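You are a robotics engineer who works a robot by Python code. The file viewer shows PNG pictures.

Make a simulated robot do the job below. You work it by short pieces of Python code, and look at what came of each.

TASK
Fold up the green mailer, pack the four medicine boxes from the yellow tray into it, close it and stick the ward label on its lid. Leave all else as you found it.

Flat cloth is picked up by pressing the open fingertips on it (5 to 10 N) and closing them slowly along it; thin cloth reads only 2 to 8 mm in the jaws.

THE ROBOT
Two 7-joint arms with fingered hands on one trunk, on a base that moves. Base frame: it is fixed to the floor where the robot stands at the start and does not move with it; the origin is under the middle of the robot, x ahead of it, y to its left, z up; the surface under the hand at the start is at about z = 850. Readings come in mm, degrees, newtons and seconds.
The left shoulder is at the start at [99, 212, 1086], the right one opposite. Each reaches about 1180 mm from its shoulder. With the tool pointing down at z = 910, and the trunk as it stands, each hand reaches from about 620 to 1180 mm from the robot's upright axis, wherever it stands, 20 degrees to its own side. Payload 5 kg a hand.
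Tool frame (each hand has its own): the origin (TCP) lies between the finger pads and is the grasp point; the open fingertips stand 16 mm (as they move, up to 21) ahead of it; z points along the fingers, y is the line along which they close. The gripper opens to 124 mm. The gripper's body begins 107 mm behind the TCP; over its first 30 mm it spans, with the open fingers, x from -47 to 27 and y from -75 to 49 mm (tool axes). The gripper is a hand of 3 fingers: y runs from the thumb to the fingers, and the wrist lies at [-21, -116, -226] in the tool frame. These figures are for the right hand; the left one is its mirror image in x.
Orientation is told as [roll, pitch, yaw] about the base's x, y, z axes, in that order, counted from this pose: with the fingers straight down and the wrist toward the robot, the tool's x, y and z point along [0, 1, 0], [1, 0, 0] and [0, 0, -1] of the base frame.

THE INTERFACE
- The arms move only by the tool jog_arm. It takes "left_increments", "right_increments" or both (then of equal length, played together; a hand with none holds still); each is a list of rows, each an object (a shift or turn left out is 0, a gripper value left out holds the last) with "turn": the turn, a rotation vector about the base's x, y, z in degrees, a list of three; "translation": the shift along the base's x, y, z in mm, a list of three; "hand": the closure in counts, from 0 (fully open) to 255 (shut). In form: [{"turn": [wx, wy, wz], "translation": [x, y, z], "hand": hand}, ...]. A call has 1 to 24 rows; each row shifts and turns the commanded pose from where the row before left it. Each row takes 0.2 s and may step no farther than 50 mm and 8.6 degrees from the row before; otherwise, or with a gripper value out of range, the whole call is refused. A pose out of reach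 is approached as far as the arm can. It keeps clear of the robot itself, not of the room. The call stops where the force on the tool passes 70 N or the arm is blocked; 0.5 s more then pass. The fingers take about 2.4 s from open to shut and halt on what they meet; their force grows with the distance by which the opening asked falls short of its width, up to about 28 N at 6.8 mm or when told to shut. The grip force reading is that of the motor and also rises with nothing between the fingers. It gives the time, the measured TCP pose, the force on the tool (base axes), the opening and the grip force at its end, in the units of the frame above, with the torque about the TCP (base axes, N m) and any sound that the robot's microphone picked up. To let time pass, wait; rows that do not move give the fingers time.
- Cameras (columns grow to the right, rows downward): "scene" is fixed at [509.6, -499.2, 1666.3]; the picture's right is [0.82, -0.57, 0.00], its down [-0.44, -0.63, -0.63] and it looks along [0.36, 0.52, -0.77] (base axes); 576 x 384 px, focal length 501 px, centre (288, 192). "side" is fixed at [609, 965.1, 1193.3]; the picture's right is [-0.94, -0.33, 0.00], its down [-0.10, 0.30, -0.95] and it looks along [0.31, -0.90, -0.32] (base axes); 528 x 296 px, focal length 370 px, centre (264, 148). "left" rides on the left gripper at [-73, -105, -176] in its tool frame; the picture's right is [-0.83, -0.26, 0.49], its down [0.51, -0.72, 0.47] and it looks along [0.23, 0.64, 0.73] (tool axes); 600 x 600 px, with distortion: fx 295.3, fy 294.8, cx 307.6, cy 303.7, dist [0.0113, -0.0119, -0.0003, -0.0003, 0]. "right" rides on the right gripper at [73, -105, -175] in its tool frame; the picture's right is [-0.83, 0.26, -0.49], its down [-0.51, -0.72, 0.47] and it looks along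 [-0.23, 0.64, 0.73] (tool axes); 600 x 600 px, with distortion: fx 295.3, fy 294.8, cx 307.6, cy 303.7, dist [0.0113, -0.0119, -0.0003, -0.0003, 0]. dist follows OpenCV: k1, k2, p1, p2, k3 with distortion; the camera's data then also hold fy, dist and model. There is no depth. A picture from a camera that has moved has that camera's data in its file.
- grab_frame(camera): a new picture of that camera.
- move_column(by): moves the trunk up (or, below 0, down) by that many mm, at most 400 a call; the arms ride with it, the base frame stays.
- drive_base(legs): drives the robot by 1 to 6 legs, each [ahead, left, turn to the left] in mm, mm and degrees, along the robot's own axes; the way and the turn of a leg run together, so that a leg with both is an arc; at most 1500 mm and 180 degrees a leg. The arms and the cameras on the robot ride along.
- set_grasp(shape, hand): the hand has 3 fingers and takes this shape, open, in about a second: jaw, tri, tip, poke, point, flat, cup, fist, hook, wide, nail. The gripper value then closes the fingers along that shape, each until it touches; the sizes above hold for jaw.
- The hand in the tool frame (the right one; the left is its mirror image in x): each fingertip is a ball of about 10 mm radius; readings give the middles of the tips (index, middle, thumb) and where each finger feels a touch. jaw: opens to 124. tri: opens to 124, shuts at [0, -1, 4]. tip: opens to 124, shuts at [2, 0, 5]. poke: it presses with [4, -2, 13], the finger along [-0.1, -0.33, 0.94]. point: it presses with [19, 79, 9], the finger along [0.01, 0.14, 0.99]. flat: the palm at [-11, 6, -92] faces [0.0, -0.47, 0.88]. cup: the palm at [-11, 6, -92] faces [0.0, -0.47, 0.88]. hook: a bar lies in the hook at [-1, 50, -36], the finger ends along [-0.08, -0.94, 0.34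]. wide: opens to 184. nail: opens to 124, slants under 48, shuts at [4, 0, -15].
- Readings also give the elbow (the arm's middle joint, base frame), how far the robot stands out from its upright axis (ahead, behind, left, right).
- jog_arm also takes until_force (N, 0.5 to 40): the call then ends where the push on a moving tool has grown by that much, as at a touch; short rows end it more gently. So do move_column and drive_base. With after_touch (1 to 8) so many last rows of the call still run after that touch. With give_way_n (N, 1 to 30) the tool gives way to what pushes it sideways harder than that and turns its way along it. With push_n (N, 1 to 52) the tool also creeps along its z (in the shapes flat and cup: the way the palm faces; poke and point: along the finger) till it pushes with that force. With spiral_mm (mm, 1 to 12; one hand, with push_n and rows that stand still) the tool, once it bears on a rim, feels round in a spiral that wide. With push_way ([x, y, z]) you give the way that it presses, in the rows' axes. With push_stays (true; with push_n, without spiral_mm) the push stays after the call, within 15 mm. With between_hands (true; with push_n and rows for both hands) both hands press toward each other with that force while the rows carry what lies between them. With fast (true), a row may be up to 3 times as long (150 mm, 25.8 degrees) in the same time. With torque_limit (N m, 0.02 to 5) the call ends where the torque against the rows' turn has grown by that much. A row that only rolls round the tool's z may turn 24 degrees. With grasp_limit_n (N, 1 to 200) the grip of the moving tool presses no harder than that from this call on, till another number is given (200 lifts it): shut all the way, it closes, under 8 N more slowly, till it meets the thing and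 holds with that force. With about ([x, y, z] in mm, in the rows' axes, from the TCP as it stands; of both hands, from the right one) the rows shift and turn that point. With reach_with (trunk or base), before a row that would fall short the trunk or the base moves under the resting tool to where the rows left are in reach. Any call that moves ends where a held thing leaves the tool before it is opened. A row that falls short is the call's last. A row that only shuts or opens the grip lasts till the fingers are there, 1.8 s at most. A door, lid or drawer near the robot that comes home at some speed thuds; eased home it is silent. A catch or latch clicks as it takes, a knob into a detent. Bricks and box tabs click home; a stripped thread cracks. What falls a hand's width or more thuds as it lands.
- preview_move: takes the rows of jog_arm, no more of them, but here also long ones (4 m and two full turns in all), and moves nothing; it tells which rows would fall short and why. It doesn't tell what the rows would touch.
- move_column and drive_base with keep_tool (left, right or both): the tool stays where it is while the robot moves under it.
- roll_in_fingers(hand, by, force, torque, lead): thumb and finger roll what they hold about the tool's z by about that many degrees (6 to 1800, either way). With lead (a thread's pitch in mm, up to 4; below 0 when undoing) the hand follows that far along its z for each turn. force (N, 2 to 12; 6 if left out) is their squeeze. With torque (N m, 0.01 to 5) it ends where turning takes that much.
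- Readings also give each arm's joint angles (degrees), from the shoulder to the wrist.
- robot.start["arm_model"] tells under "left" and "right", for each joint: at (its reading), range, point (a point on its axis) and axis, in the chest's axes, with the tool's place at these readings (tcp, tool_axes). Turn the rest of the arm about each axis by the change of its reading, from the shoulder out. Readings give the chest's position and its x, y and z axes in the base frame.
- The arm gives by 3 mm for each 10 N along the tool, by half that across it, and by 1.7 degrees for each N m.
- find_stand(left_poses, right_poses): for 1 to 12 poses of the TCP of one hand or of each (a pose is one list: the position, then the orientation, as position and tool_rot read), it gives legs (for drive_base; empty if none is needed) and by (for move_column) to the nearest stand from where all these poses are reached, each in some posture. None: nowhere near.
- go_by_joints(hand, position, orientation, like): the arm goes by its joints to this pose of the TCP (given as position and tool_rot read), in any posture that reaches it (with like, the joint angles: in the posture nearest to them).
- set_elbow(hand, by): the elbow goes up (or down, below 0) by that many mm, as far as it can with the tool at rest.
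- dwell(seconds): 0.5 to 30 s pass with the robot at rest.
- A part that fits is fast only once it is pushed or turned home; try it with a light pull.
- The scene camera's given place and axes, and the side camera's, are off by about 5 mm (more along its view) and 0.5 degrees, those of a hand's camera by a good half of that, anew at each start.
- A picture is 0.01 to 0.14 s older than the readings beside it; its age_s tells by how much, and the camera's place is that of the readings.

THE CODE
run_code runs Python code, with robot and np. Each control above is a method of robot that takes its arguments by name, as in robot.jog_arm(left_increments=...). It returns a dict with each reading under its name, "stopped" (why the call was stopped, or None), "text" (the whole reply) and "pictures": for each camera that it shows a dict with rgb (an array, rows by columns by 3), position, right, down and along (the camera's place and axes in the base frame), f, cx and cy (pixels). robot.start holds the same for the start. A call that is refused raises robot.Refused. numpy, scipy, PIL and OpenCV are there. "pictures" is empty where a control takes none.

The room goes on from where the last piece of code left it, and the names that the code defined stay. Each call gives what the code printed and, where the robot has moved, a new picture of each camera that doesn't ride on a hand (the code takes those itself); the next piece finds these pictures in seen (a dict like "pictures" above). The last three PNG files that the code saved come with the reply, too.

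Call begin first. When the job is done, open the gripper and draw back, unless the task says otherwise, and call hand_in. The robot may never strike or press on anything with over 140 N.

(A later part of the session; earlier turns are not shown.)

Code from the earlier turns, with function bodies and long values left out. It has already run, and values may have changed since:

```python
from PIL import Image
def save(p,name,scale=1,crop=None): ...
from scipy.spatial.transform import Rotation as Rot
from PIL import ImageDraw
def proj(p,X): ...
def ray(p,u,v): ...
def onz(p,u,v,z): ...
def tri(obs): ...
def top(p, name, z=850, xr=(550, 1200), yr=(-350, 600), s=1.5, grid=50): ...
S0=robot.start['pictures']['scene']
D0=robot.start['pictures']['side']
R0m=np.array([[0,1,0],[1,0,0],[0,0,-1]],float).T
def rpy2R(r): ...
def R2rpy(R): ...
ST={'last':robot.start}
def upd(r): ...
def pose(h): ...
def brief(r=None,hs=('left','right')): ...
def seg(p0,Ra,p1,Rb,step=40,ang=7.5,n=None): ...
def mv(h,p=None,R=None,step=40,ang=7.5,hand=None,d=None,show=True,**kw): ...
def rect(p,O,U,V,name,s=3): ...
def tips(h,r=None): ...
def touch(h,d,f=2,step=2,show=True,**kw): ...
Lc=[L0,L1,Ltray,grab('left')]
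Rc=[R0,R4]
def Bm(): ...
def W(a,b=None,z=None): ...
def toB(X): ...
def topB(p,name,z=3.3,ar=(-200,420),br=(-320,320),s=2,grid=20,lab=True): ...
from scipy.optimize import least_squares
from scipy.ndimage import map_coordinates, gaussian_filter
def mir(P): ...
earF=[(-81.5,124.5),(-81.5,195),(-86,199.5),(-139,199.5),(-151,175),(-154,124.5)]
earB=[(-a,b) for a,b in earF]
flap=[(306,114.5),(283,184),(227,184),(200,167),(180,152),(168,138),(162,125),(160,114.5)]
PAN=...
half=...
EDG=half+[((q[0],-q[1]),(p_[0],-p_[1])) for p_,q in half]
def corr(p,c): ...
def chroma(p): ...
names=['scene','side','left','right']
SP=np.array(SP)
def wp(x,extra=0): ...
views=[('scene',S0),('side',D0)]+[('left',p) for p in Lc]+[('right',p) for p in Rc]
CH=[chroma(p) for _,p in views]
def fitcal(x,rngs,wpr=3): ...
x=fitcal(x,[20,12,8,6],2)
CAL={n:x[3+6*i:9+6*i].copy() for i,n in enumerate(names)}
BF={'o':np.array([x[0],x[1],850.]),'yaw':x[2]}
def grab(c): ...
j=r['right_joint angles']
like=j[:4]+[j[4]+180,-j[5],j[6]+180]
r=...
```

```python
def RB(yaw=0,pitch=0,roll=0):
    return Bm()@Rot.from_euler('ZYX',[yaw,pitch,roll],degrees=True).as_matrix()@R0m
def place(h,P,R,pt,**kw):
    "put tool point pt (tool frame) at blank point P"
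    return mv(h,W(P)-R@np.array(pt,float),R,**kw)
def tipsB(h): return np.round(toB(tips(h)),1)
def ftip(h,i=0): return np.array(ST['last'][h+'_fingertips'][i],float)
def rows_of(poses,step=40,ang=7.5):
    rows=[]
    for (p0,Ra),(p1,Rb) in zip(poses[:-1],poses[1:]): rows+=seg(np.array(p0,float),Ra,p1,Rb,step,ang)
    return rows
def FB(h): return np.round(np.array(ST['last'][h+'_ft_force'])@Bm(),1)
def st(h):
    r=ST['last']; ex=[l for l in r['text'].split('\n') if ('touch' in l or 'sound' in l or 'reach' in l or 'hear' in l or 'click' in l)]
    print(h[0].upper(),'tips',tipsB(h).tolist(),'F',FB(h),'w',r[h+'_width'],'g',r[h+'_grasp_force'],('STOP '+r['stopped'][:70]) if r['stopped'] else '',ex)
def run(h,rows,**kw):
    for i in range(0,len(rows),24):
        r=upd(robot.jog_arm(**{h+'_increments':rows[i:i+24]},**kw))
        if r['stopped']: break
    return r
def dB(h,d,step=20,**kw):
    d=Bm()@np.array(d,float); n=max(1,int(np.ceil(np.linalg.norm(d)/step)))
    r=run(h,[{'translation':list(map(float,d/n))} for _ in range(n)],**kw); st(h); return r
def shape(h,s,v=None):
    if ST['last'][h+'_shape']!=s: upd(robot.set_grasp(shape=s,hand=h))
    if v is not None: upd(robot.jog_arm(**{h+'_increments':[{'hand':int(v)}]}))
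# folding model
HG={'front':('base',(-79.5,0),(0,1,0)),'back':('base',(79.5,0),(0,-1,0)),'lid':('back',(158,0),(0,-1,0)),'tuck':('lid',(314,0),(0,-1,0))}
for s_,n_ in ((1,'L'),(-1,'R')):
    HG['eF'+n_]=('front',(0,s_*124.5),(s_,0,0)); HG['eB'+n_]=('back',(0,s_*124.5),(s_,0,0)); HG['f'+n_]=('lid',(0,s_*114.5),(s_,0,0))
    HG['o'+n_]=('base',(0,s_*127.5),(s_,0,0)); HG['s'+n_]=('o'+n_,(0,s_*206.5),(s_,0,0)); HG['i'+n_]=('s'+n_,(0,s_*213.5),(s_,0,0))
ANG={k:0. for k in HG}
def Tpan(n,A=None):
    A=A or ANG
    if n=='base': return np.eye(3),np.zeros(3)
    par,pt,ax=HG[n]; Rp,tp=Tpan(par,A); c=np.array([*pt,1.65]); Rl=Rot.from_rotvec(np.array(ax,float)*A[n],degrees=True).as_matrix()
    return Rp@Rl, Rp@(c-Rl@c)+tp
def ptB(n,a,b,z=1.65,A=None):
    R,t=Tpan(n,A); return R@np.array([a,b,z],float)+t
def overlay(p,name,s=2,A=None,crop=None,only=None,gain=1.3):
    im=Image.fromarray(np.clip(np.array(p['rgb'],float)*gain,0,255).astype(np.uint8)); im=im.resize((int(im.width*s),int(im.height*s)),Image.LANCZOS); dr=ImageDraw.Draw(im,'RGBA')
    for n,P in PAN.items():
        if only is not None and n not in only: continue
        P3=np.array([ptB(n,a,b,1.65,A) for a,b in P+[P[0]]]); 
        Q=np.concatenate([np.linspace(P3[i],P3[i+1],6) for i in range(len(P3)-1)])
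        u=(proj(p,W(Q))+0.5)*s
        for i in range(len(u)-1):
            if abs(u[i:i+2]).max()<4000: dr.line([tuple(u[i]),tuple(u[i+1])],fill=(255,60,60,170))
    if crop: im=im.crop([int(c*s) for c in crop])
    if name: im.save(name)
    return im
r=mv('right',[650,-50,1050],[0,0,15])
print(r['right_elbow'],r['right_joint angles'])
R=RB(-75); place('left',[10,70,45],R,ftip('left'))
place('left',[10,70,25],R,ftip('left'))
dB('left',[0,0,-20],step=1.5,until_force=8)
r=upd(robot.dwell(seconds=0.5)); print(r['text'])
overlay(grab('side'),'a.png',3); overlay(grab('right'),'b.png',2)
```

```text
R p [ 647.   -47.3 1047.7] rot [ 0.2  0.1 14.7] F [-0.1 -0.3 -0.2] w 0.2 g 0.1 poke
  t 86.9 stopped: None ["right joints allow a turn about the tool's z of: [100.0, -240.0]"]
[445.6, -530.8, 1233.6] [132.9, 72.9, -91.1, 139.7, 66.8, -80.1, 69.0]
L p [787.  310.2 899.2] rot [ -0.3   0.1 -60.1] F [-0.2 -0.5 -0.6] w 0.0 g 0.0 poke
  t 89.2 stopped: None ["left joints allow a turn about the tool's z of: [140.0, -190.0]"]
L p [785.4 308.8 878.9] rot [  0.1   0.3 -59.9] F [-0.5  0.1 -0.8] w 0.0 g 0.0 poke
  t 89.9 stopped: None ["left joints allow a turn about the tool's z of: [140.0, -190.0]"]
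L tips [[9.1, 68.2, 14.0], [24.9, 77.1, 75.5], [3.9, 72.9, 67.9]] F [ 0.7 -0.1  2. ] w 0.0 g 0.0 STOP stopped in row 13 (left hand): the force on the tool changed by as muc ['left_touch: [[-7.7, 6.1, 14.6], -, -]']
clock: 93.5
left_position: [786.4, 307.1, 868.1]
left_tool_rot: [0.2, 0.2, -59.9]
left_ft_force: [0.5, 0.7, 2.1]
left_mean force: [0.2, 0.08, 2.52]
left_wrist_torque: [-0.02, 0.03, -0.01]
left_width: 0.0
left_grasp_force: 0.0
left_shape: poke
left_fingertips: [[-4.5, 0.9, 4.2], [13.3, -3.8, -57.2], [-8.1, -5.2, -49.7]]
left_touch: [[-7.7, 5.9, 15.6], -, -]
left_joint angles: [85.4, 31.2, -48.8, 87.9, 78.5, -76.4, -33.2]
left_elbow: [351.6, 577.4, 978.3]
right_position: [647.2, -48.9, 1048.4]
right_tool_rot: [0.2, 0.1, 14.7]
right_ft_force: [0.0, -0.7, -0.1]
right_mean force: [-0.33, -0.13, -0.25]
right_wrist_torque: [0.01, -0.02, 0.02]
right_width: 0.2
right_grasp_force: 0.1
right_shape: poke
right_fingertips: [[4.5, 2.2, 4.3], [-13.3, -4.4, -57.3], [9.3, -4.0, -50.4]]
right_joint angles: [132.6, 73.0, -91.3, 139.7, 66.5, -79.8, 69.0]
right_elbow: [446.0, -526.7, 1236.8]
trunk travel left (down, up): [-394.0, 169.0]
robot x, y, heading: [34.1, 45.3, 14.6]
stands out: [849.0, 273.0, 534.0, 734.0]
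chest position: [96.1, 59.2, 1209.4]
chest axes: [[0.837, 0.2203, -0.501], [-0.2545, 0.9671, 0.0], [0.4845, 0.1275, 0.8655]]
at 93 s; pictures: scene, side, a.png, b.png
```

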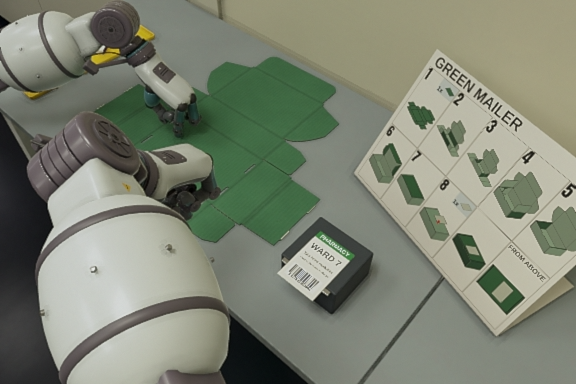

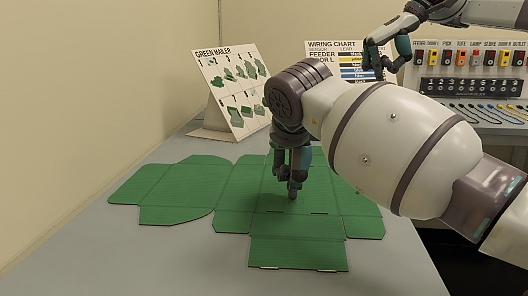

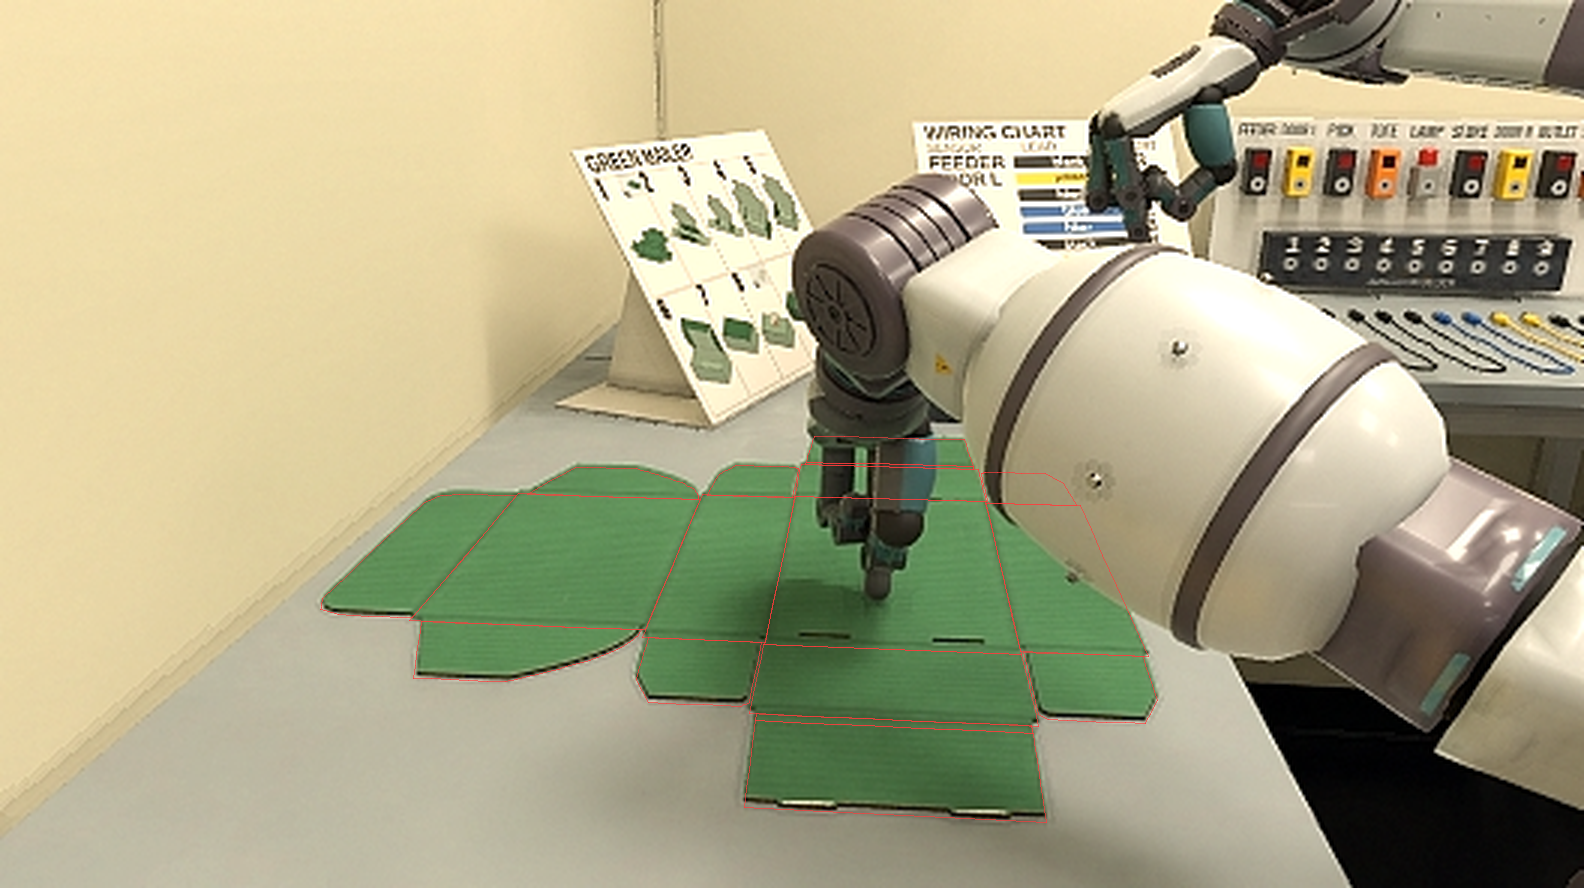

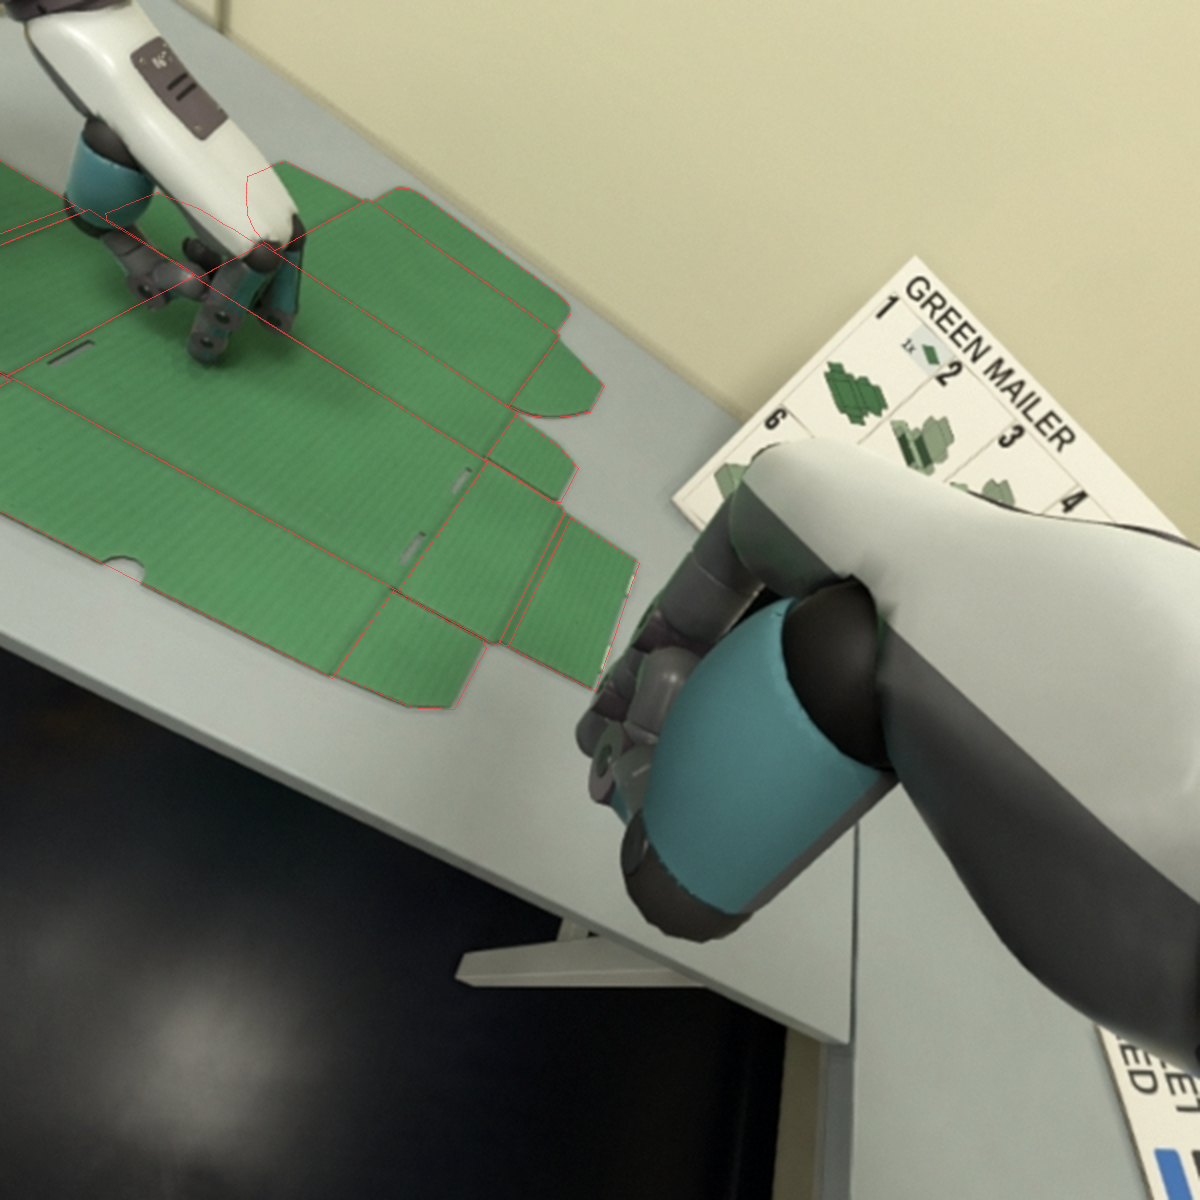

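```python
r=upd(robot.set_elbow(hand='left',by=100)); print(r['left_elbow']); st('left')
dB('left',[0,0,-3],step=1)
shape('right','nail',165)
print(ST['last']['right_fingertips'])
R=RB(0,-4); place('right',[-178,-55,50],R,ftip('right',2))
place('right',[-178,-55,24],R,ftip('right',2))
dB('right',[0,0,-18],step=1,until_force=2)
st('left')
overlay(grab('right'),'b.png',2,only=[]); overlay(grab('left'),'a.png',2,only=[])
```

```text
[356.0, 623.2, 1075.2]
L tips [[9.6, 68.5, 14.9], [25.1, 77.5, 75.6], [4.5, 72.2, 66.5]] F [ 0.  -2.2  3.8] w 0.0 g 0.1  ['left_touch: [[-7.8, 6.3, 14.4], -, -]']
L tips [[10.6, 69.8, 14.9], [26.0, 79.2, 75.5], [5.4, 73.7, 66.5]] F [ 2.3 -1.8  9.1] w 0.0 g 0.0  ['left_touch: [[-7.4, 6.0, 14.7], -, -]']
[[2.2, 31.9, -15.6], [-13.3, -4.4, -57.3], [3.0, -30.8, -17.4]]
R p [666.2 144.7 883.5] rot [-0.2 -3.7 14.8] F [-0.2  0.1  0.3] w 43.8 g 0.1 nail
  t 101.6 stopped: None ["right joints allow a turn about the tool's z of: [80.0, -250.0]"]
R p [667.4 142.4 858.5] rot [ 0.2 -4.3 15.2] F [ 0.4 -0.6  0.3] w 43.8 g 0.0 nail
  t 103.0 stopped: None ["right joints allow a turn about the tool's z of: [80.0, -250.0]"]
R tips [[-113.2, -58.8, 14.2], [-152.1, -74.7, 52.4], [-177.6, -58.5, 11.0]] F [ 0.9 -0.6  1.8] w 44.0 g 0.0 STOP stopped in row 16 (right hand): the force on the tool changed by as mu ['left_touch: [[-7.0, 7.5, 14.1], -, -]', 'right_touch: [[8.5, 27.2, -3.8], -, [2.2, -33.0, -5.2]]']
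L tips [[8.0, 72.0, 12.9], [25.0, 81.5, 74.4], [3.4, 76.1, 67.2]] F [-0.9  1.4  4.6] w 0.0 g 0.0 STOP stopped in row 16 (right hand): the force on the tool changed by as mu ['left_touch: [[-7.0, 7.5, 14.1], -, -]', 'right_touch: [[8.5, 27.2, -3.8], -, [2.2, -33.0, -5.2]]']
at 107 s; pictures: scene, side, b.png, a.png
```

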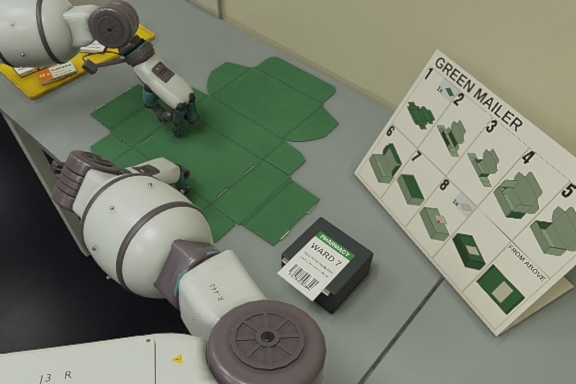

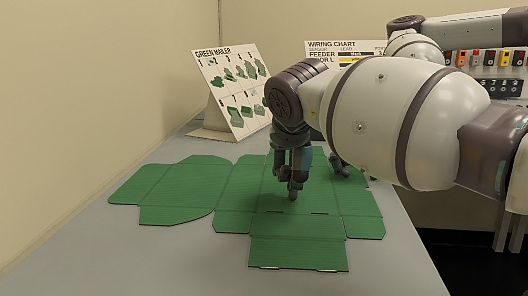

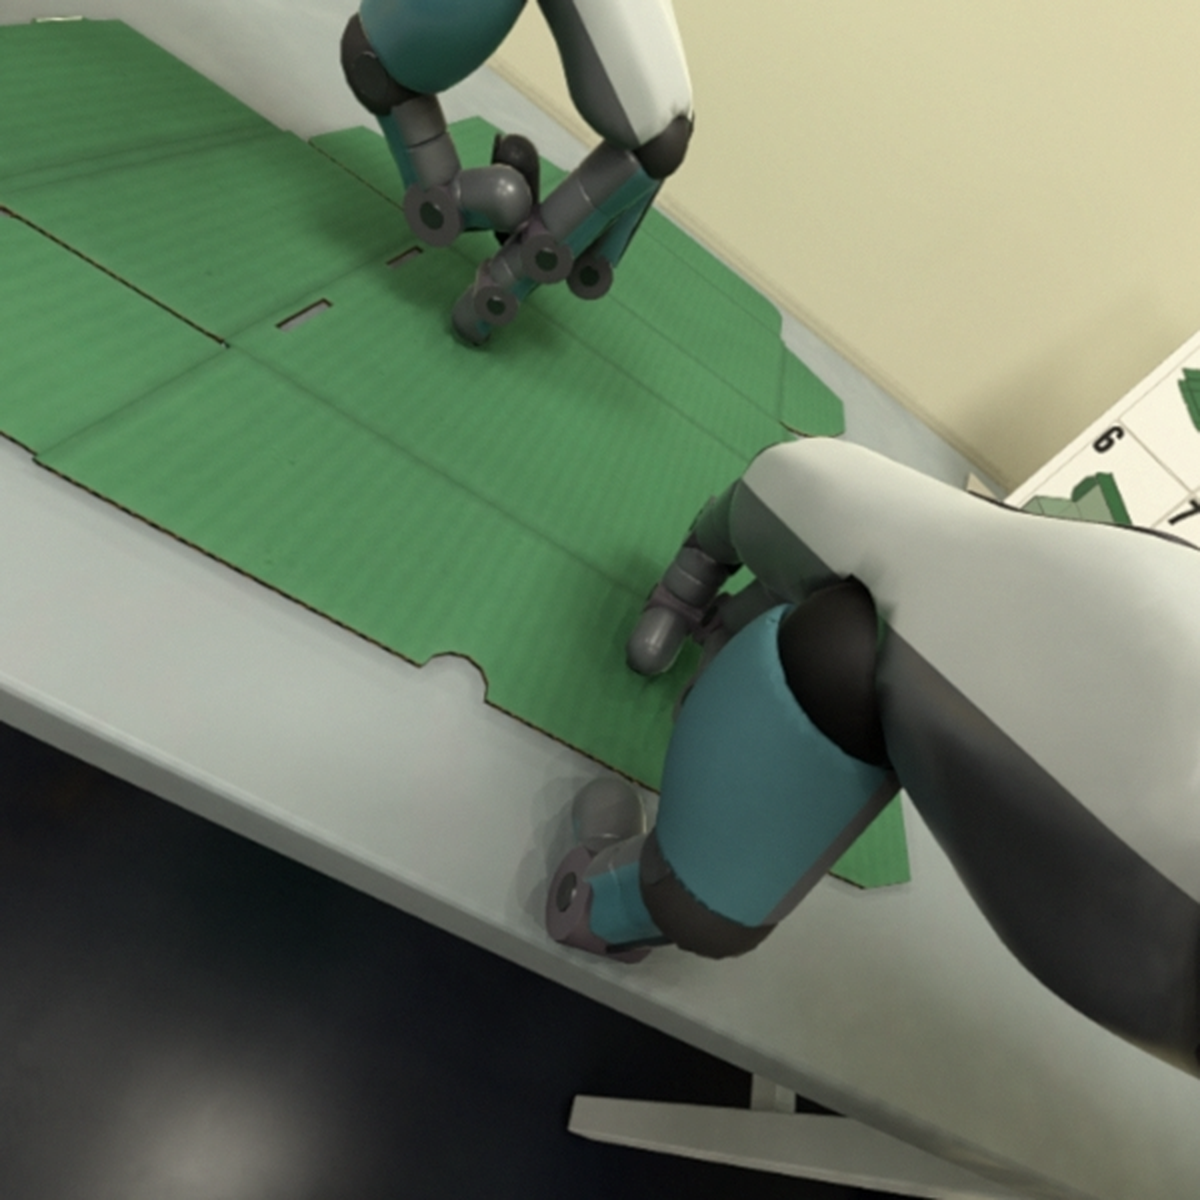

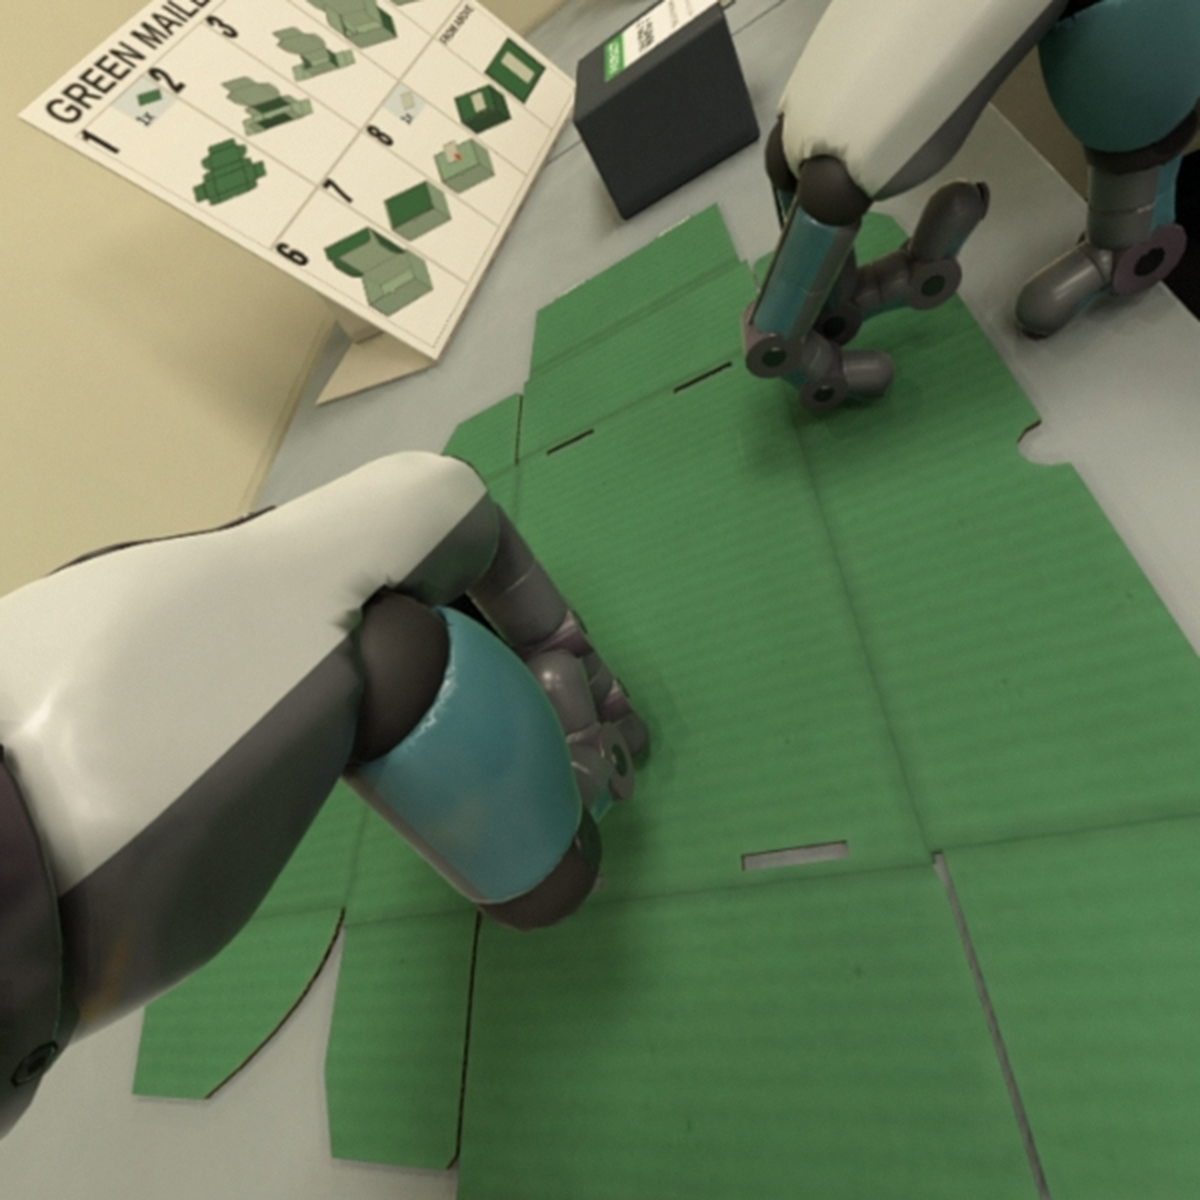

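```python
def hold(h,n=12):
    r=upd(robot.jog_arm(**{h+'_increments':[{}]*8},push_n=n,push_stays=True)); st(h); return r
hold('left',12)
p0,R0_=pose('right'); c=tips('right')[2]; R=RB(0,-6.5)
r=run('right',rows_of([(p0,R0_),(c-R@ftip('right',2),R)],ang=1.5)); st('right')
for i in range(7):
    r=dB('right',[3,0,0],step=1.5)
    if FB('right')[0]<-5: break
st('left')
overlay(grab('right'),'b.png',4,only=[],crop=(200,280,420,500)); overlay(grab('left'),'a.png',4,only=[],crop=(360,80,600,300))
```

```text
L tips [[10.2, 69.6, 13.2], [25.4, 80.5, 73.9], [3.8, 75.1, 66.7]] F [ 0.2 -2.7 12.6] w 0.0 g 0.1  ['left_touch: [[-8.2, 5.8, 15.1], -, -]', 'right_touch: [[7.9, 26.6, -3.1], -, -]']
R tips [[-113.1, -57.5, 14.9], [-153.7, -73.7, 52.9], [-177.8, -57.5, 10.7]] F [ 0.5 -0.1 -0.3] w 43.0 g 0.1  ['left_touch: [[-7.5, 6.5, 14.8], -, -]']
R tips [[-109.0, -57.4, 14.4], [-149.5, -73.5, 52.5], [-173.7, -57.4, 10.4]] F [0.4 0.8 0.2] w 43.0 g 0.2  ['left_touch: [[-8.6, 5.6, 15.2], -, -]', 'right_touch: [-, -, [3.2, -34.2, -5.2]]']
R tips [[-106.9, -56.4, 15.6], [-147.4, -72.6, 53.7], [-171.5, -56.4, 11.6]] F [0.9 0.3 1.1] w 43.1 g 0.1  ['left_touch: [[-8.0, 6.8, 15.1], -, -]', 'right_touch: [-, -, [2.7, -33.6, -5.7]]']
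R tips [[-103.9, -55.6, 15.9], [-144.4, -71.7, 54.0], [-169.7, -55.3, 11.3]] F [ 0.2 -0.6  0.6] w 43.8 g 0.1  ['left_touch: [[-7.8, 5.7, 15.1], -, -]']
R tips [[-101.3, -56.9, 15.1], [-141.8, -73.0, 53.2], [-166.2, -57.2, 10.2]] F [-3.1 -0.9  2.3] w 43.1 g 0.1  ['left_touch: [[-7.9, 6.2, 15.0], -, -]', 'right_touch: [-, -, [-1.5, -27.5, -5.7]]']
R tips [[-99.9, -56.4, 15.0], [-140.3, -72.6, 53.1], [-165.8, -57.8, 9.9]] F [-4.9 -1.3  2.6] w 43.2 g 0.0  ['left_touch: [[-8.2, 6.0, 15.0], -, -]', 'right_touch: [-, -, [-2.2, -28.7, -4.7]]']
R tips [[-97.3, -58.4, 14.4], [-137.8, -74.7, 52.5], [-162.1, -58.6, 9.4]] F [-6.  -0.8  0.8] w 43.7 g 0.1  ['left_touch: [[-8.0, 5.0, 15.3], -, -]', 'right_touch: [-, -, [-2.0, -27.2, -4.8]]']
L tips [[8.0, 71.6, 12.6], [24.1, 81.0, 74.2], [3.8, 76.0, 66.9]] F [ 2.6 -1.  11.9] w 0.0 g 0.1  ['left_touch: [[-8.0, 5.0, 15.3], -, -]', 'right_touch: [-, -, [-2.0, -27.2, -4.8]]']
at 114 s; pictures: scene, side, b.png, a.png
```

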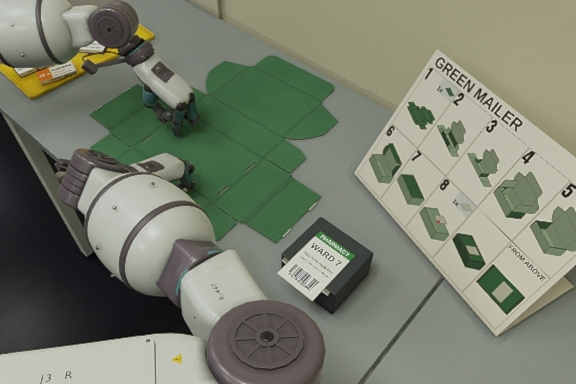

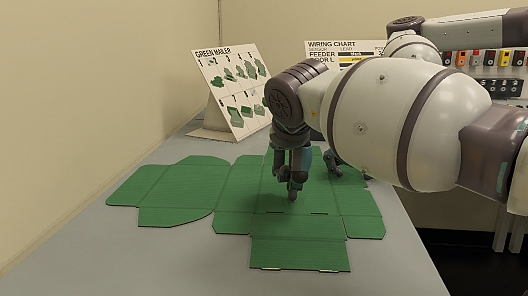

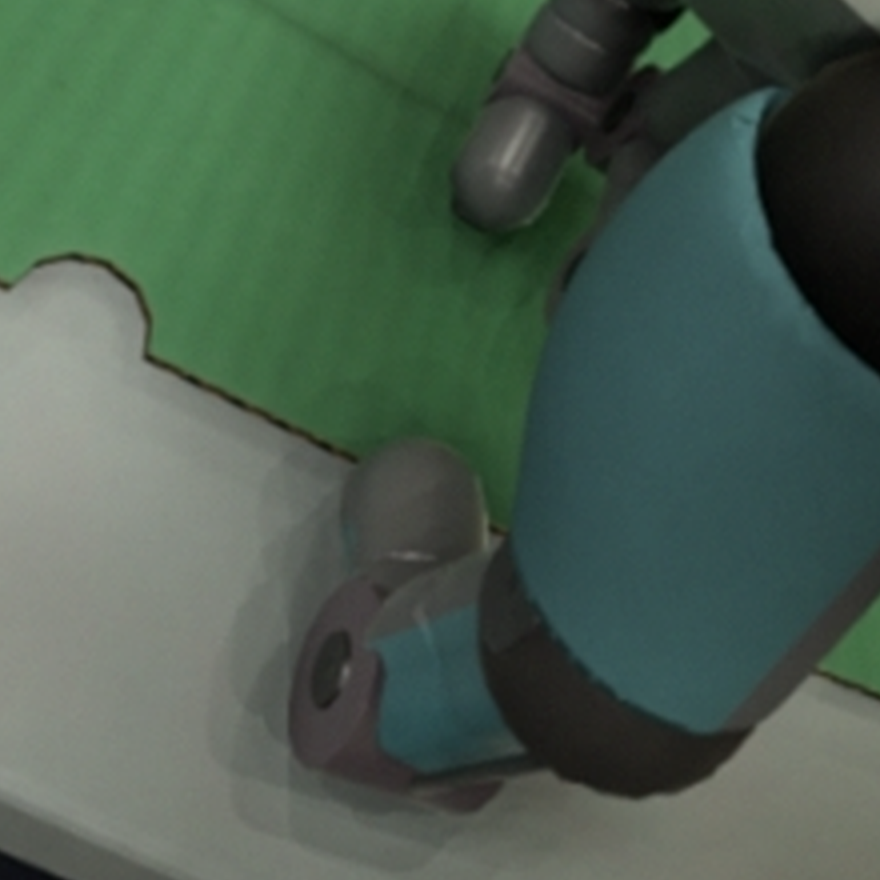

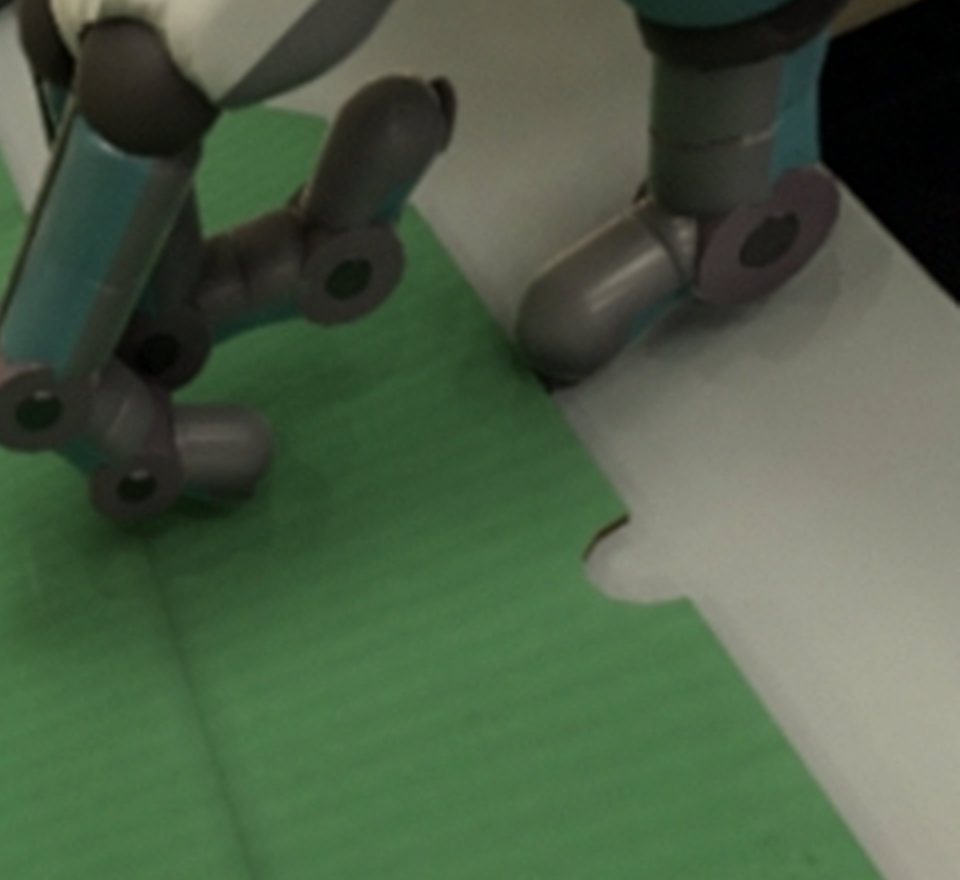

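```python
for i in range(4):
    r=dB('right',[0.5,0,3],step=1.5)
overlay(grab('right'),'b.png',3,only=['front','base'],crop=(0,150,450,500)); overlay(grab('left'),'a.png',4,only=['front'],crop=(360,80,600,300))
```

```text
R tips [[-96.2, -57.1, 15.4], [-136.7, -73.4, 53.4], [-161.0, -57.3, 10.3]] F [-4.5 -1.5 -0.6] w 43.0 g 0.1  ['left_touch: [[-8.5, 5.7, 14.2], -, -]', 'right_touch: [-, -, [-2.7, -25.2, -6.1]]']
R tips [[-96.6, -56.4, 20.7], [-137.2, -72.7, 58.6], [-161.4, -56.6, 15.4]] F [-4.4 -0.9 -0.9] w 43.2 g 0.0  ['left_touch: [[-7.6, 6.4, 15.5], -, -]', 'right_touch: [-, -, [-2.2, -24.6, -6.3]]']
R tips [[-92.3, -57.6, 25.6], [-133.0, -73.7, 63.5], [-157.1, -57.5, 20.3]] F [-0.3 -0.6 -0.9] w 42.9 g 0.1  ['left_touch: [[-7.9, 6.9, 15.4], -, -]']
R tips [[-93.0, -56.4, 27.5], [-133.6, -72.5, 65.4], [-157.8, -56.3, 22.2]] F [-0.6  0.2  0.2] w 43.3 g 0.0  ['left_touch: [[-7.5, 8.3, 14.5], -, -]']
at 119 s; pictures: scene, side, b.png, a.png
```

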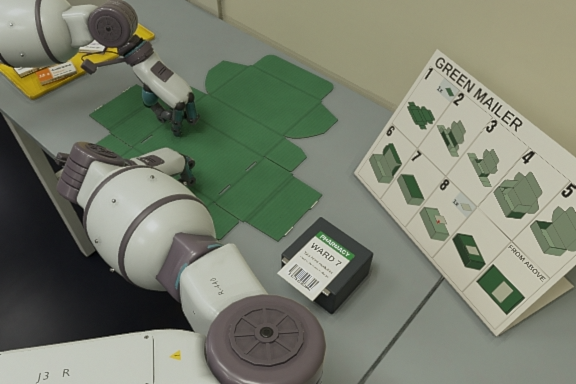

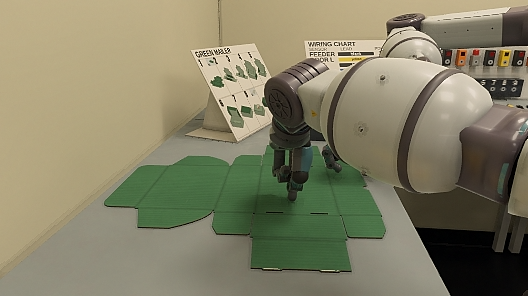

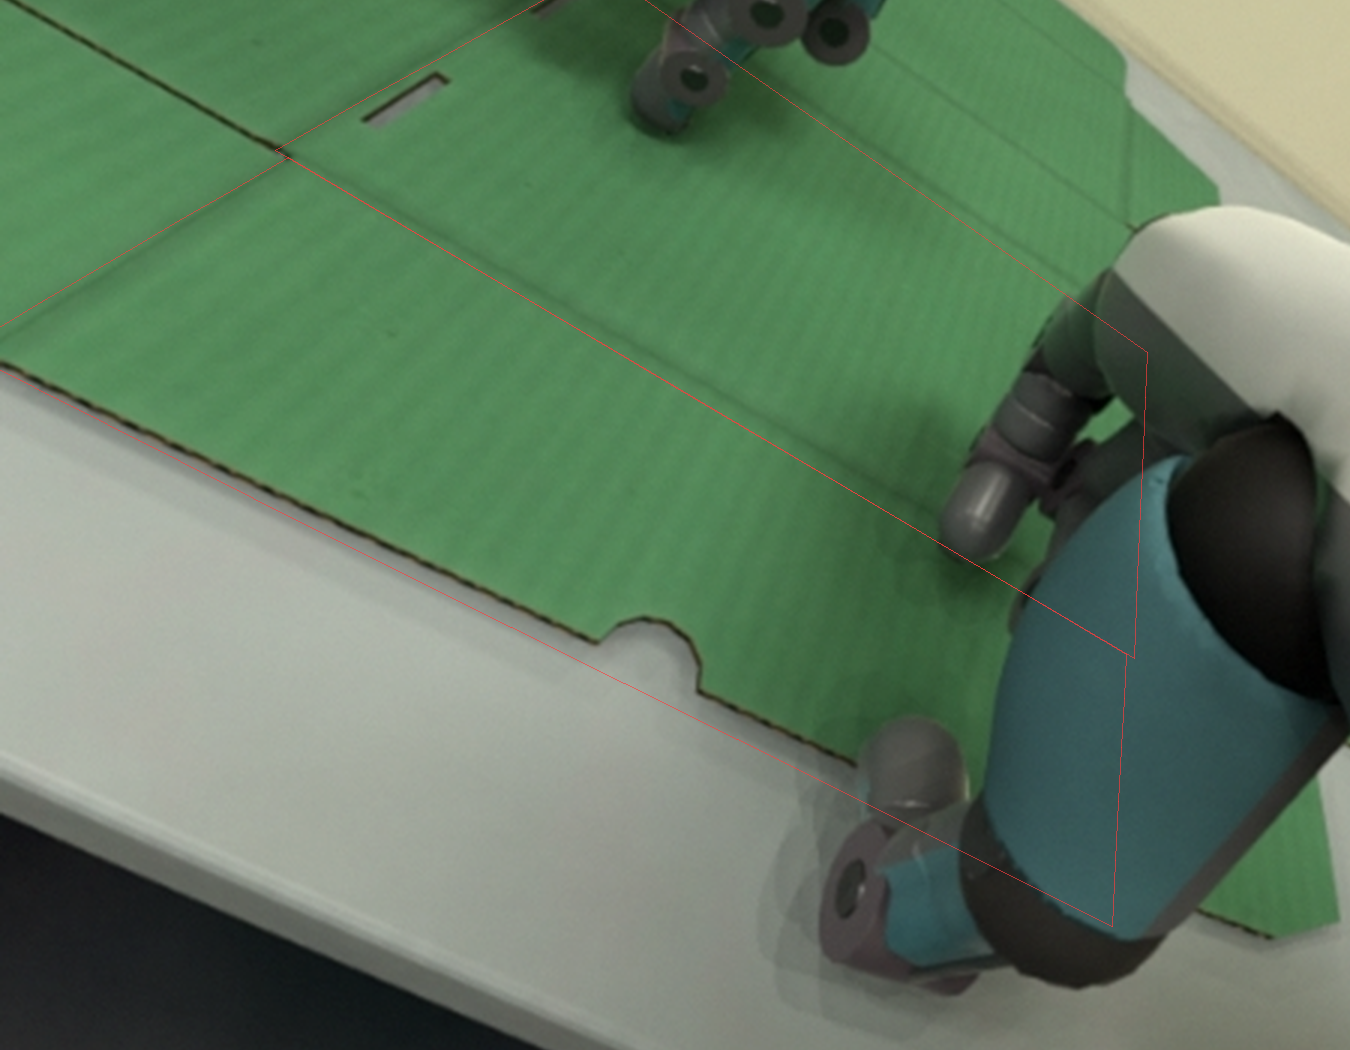

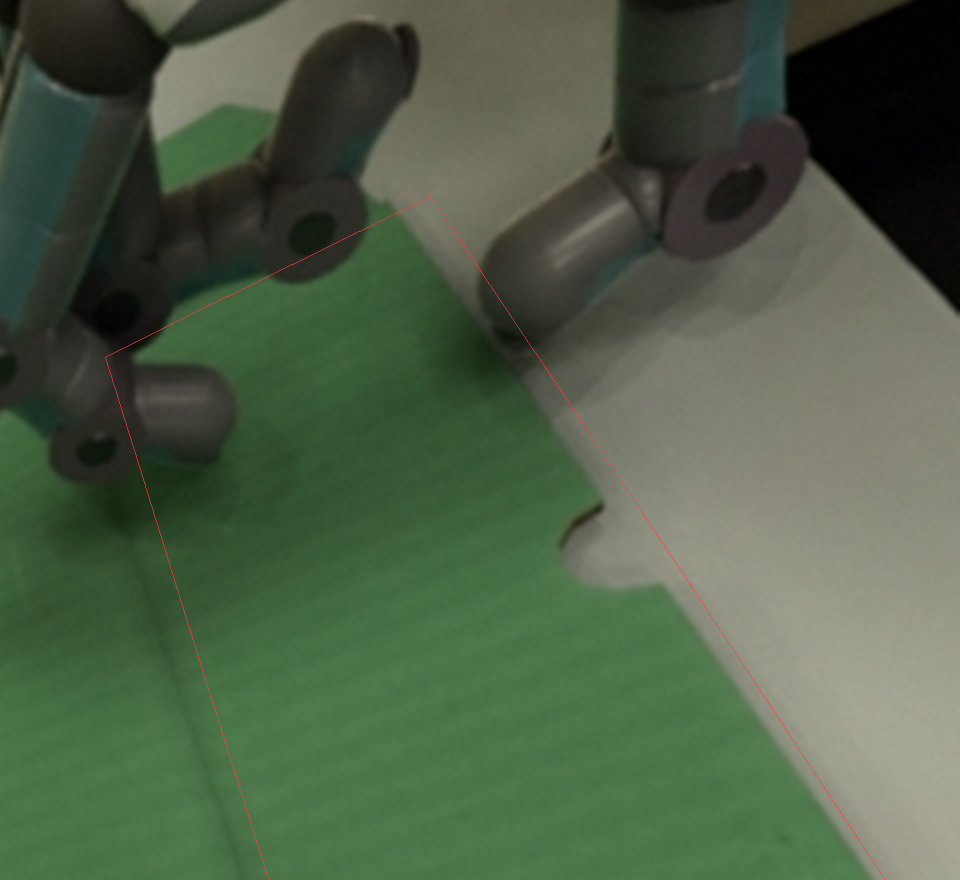

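```python
EOFF=x[27:].copy()
EP=['front','eF','eF','eF','i','i','i','eB','eB','eB','f','f','tuck','tuck']
def edgepan(k):
    n=EP[k%14]; return n if n in('front','tuck') else n+('L' if k<14 else 'R')
SPn=[];SPP=[]
for k,(p_,q) in enumerate(EDG):
    p_=np.array(p_,float);q=np.array(q,float);n=max(2,int(np.linalg.norm(q-p_)/8)); t=(q-p_)/np.linalg.norm(q-p_); nn=np.array([-t[1],t[0]])
    for f in np.linspace(0,1,n): SPP.append((*(p_+f*(q-p_)+nn*EOFF[k%14]),*nn)); SPn.append(edgepan(k))
SPP=np.array(SPP);SPn=np.array(SPn)
def fitpose(ps,flat=None,rngs=(20,10,6)):
    sel=np.ones(len(SPP),bool) if flat is None else np.isin(SPn,flat)
    S=SPP[sel]; y=np.array([BF['o'][0],BF['o'][1],BF['yaw']]); chs=[chroma(p) for p in ps]
    def w(y,e=0,t=0):
        P=S[:,:2]+S[:,2:4]*e+np.stack([S[:,3],-S[:,2]],1)*t; c,s=np.cos(np.radians(y[2])),np.sin(np.radians(y[2]))
        return np.stack([y[0]+c*P[:,0]-s*P[:,1],y[1]+s*P[:,0]+c*P[:,1],np.full(len(P),853.3)],1)
    for rng in rngs:
        OB=[]
        for q,ch in zip(ps,chs):
            U=np.stack([proj(q,w(y,t)) for t in np.linspace(-rng,rng,61)],1); H,Wd=ch.shape
            ok=(U[...,0].min(1)>1)&(U[...,0].max(1)<Wd-2)&(U[...,1].min(1)>1)&(U[...,1].max(1)<H-2)
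            v=map_coordinates(ch,[U[...,1],U[...,0]],order=1); ok&=(v[:,0]>0.22)&(v[:,-1]<0.1); idx=np.where(ok)[0];uu=[]
            for i in idx:
                th=(v[i,0]+v[i,-1])/2; j=np.argmax(v[i]<th); f=(v[i,j-1]-th)/(v[i,j-1]-v[i,j]); uu.append(U[i,j-1]+f*(U[i,j]-U[i,j-1]))
            OB.append((idx,np.array(uu)))
        y0=y.copy()
        def res(y):
            R=[(y-y0)*0.02]
            for q,(idx,uu) in zip(ps,OB):
                if len(idx)==0: continue
                u=proj(q,w(y)[idx]); t=proj(q,w(y,0,1)[idx])-u; t/=np.linalg.norm(t,axis=1)[:,None]
                R.append((uu-u)[:,0]*t[:,1]-(uu-u)[:,1]*t[:,0])
            return np.concatenate(R)
        sol=least_squares(res,y,loss='cauchy',f_scale=1.0); y=sol.x
    BF['o']=np.array([y[0],y[1],850.]);BF['yaw']=y[2]
    print('pose',np.round(y,2),[len(o[0]) for o in OB],'med',round(float(np.median(np.abs(sol.fun))),2))
def allc(): return [grab(c) for c in ('scene','side','left','right')]
dB('right',[-20,0,30])
dB('left',[0,0,50])
fitpose(allc())
shape('left','jaw',0)
print(ST['last']['left_fingertips'])
R=RB(-90,-1); place('left',[15,45,45],R,[0,0,4])
place('left',[15,45,24],R,[0,0,4])
dB('left',[0,0,-18],step=1.5,until_force=5)
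hold('left',15)
```

```text
R tips [[-113.8, -56.6, 59.2], [-154.5, -72.8, 97.1], [-178.7, -56.6, 53.9]] F [-0.9  0.5 -0.2] w 43.3 g 0.1  ['left_touch: [[-8.0, 8.3, 14.1], -, -]']
L tips [[10.4, 73.1, 55.9], [25.1, 81.5, 117.0], [4.1, 75.2, 109.8]] F [-0.2  0.7  0.7] w 0.0 g 0.1  []
pose [795.45 238.56  16.81] [108, 131, 70, 47] med 0.22
[[-7.8, 68.5, 4.7], [16.1, 72.0, 5.0], [0.0, -72.5, 2.8]]
L p [796.2 284.8 901.8] rot [ -0.1  -1.1 -73.4] F [-0.2 -0.2 -1. ] w 117.4 g 0.1 jaw
  t 123.5 stopped: None ["left joints allow a turn about the tool's z of: [130.0, -200.0]"]
L p [797.6 287.3 875.8] rot [ -0.2  -1.1 -73.3] F [0.1 0.2 0.4] w 117.4 g 0.0 jaw
  t 124.6 stopped: None ["left joints allow a turn about the tool's z of: [130.0, -200.0]"]
L tips [[9.2, -21.3, 13.9], [31.9, -24.8, 13.5], [16.9, 118.2, 13.6]] F [0.7 0.6 1.5] w 116.4 g 0.1 STOP stopped in row 10 (left hand): the force on the tool changed by as muc ['left_touch: [-, [14.0, 75.4, 15.3], -]']
L tips [[8.5, -23.8, 13.9], [31.8, -27.5, 14.1], [16.2, 117.6, 12.7]] F [ 0.1  2.9 16. ] w 112.8 g 0.1  ['left_touch: [-, [12.5, 74.8, 16.0], [-4.1, -80.4, 10.1]]']
at 131 s; pictures: scene, side
```

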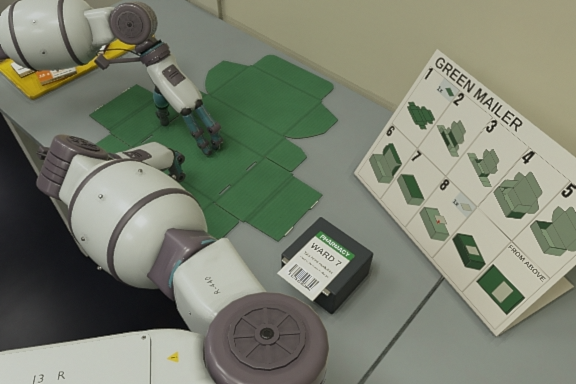

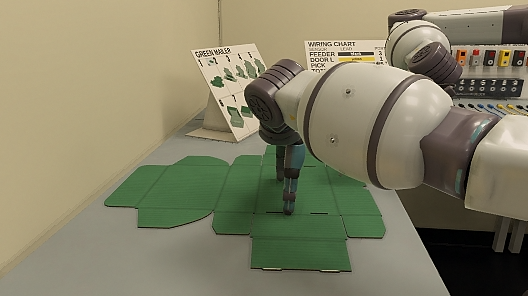

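```python
def meanF(h):
    r=upd(robot.jog_arm(**{h+'_increments':[{}]*3})); return np.array(r[h+'_mean force'])@Bm()
def q(h,d,R=None,step=3,**kw):
    d=Bm()@np.array(d,float); n=max(1,int(np.ceil(np.linalg.norm(d)/step)))
    return run(h,[{'translation':list(map(float,d/n))} for _ in range(n)]+[{}]*3,**kw)
def MF(h): 
    r=ST['last']; return np.array(r.get(h+'_mean force',r[h+'_ft_force']))@Bm()
fitpose(allc(),rngs=(8,5))
R=RB(0,-6.5); place('right',[-172,-45,25],R,ftip('right',2))
dB('right',[0,0,-20],step=1,until_force=2)
for i in range(10):
    q('right',[2,0,0]); print(tipsB('right')[2],np.round(MF('right'),1),ST['last'].get('right_touch'))
    if MF('right')[0]<-4: break
def arc_lift(h,fi,hinge,out,th_end,f_rad=4,off=(6.5,-11),ds=4,maxn=40):
    "hinge: point on the hinge; out: unit vector from hinge to the edge when flat"
    out=np.array(out,float); up=np.array([0,0,1.])
    for i in range(maxn):
        c=toB(tips(h))[fi]; n=c-out*off[0]+up*off[1]-np.array(hinge,float)
        th=np.arctan2(n@up,n@out); rr=np.hypot(n@up,n@out); er=out*np.cos(th)+up*np.sin(th); et=-out*np.sin(th)+up*np.cos(th)
        F=MF(h); fr=F@er; ft=F@et
        print(f'th {np.degrees(th):.1f} r {rr:.1f} fr {fr:.1f} ft {ft:.1f}',ST['last'].get(h+'_touch'))
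        if np.degrees(th)>=th_end: return True
        if i>1 and fr<0.7 and abs(ft)<0.4: print('lost'); return False
        dr=np.clip((fr-f_rad)*0.35,-1.2,1.2)-ds*ds/2/rr
        q(h,et*ds+er*dr,step=2.5)
arc_lift('right',2,[-79.5,0,1.65],[-1,0,0],30,ds=3)
overlay(grab('right'),'b.png',2,only=['front','base']); overlay(grab('left'),'a.png',2,only=['front'])
```

```text
pose [795.17 238.29  16.88] [74, 105, 50, 54] med 0.26
R p [677.9 154.7 863.2] rot [ 0.  -6.3 16.9] F [-0.6  0.3  0.2] w 43.3 g 0.1 nail
  t 136.5 stopped: None ["right joints allow a turn about the tool's z of: [80.0, -70.0]"]
R tips [[-105.7, -44.5, 14.4], [-146.4, -60.5, 52.3], [-170.6, -45.1, 11.1]] F [0.6 0.6 2.2] w 43.4 g 0.0 STOP stopped in row 18 (right hand): the force on the tool changed by as mu ['left_touch: [-, [12.4, 75.4, 16.2], [-3.9, -77.5, 11.3]]', 'right_touch: [-, -, [2.7, -33.8, -6.0]]']
[-168.9  -44.4   10.5] [-0.5  0.2  1. ] [None, None, [3.3, -33.3, -6.1]]
[-166.6  -44.6   11.2] [-0.2  0.1  0.3] [None, None, [3.0, -34.0, -6.7]]
[-164.9  -43.8    9.7] [0.2 0.  0.2] [None, None, [2.0, -32.0, -5.9]]
[-167.3  -43.5   10.9] [-4.8 -0.7  3.2] [None, None, [0.4, -29.2, -4.9]]
th -1.3 r 81.4 fr 4.7 ft 3.3 [None, None, [0.4, -29.2, -4.9]]
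th -0.1 r 79.6 fr 5.5 ft -0.7 [None, None, [-1.7, -25.0, -5.3]]
th 3.0 r 78.6 fr 4.1 ft -1.7 [None, None, [-1.3, -24.9, -6.0]]
th 3.8 r 78.3 fr 4.3 ft -1.3 [None, None, [-1.8, -25.0, -6.2]]
th 7.0 r 78.9 fr 0.2 ft -0.1 None
lost
at 157 s; pictures: scene, side, b.png, a.png
```

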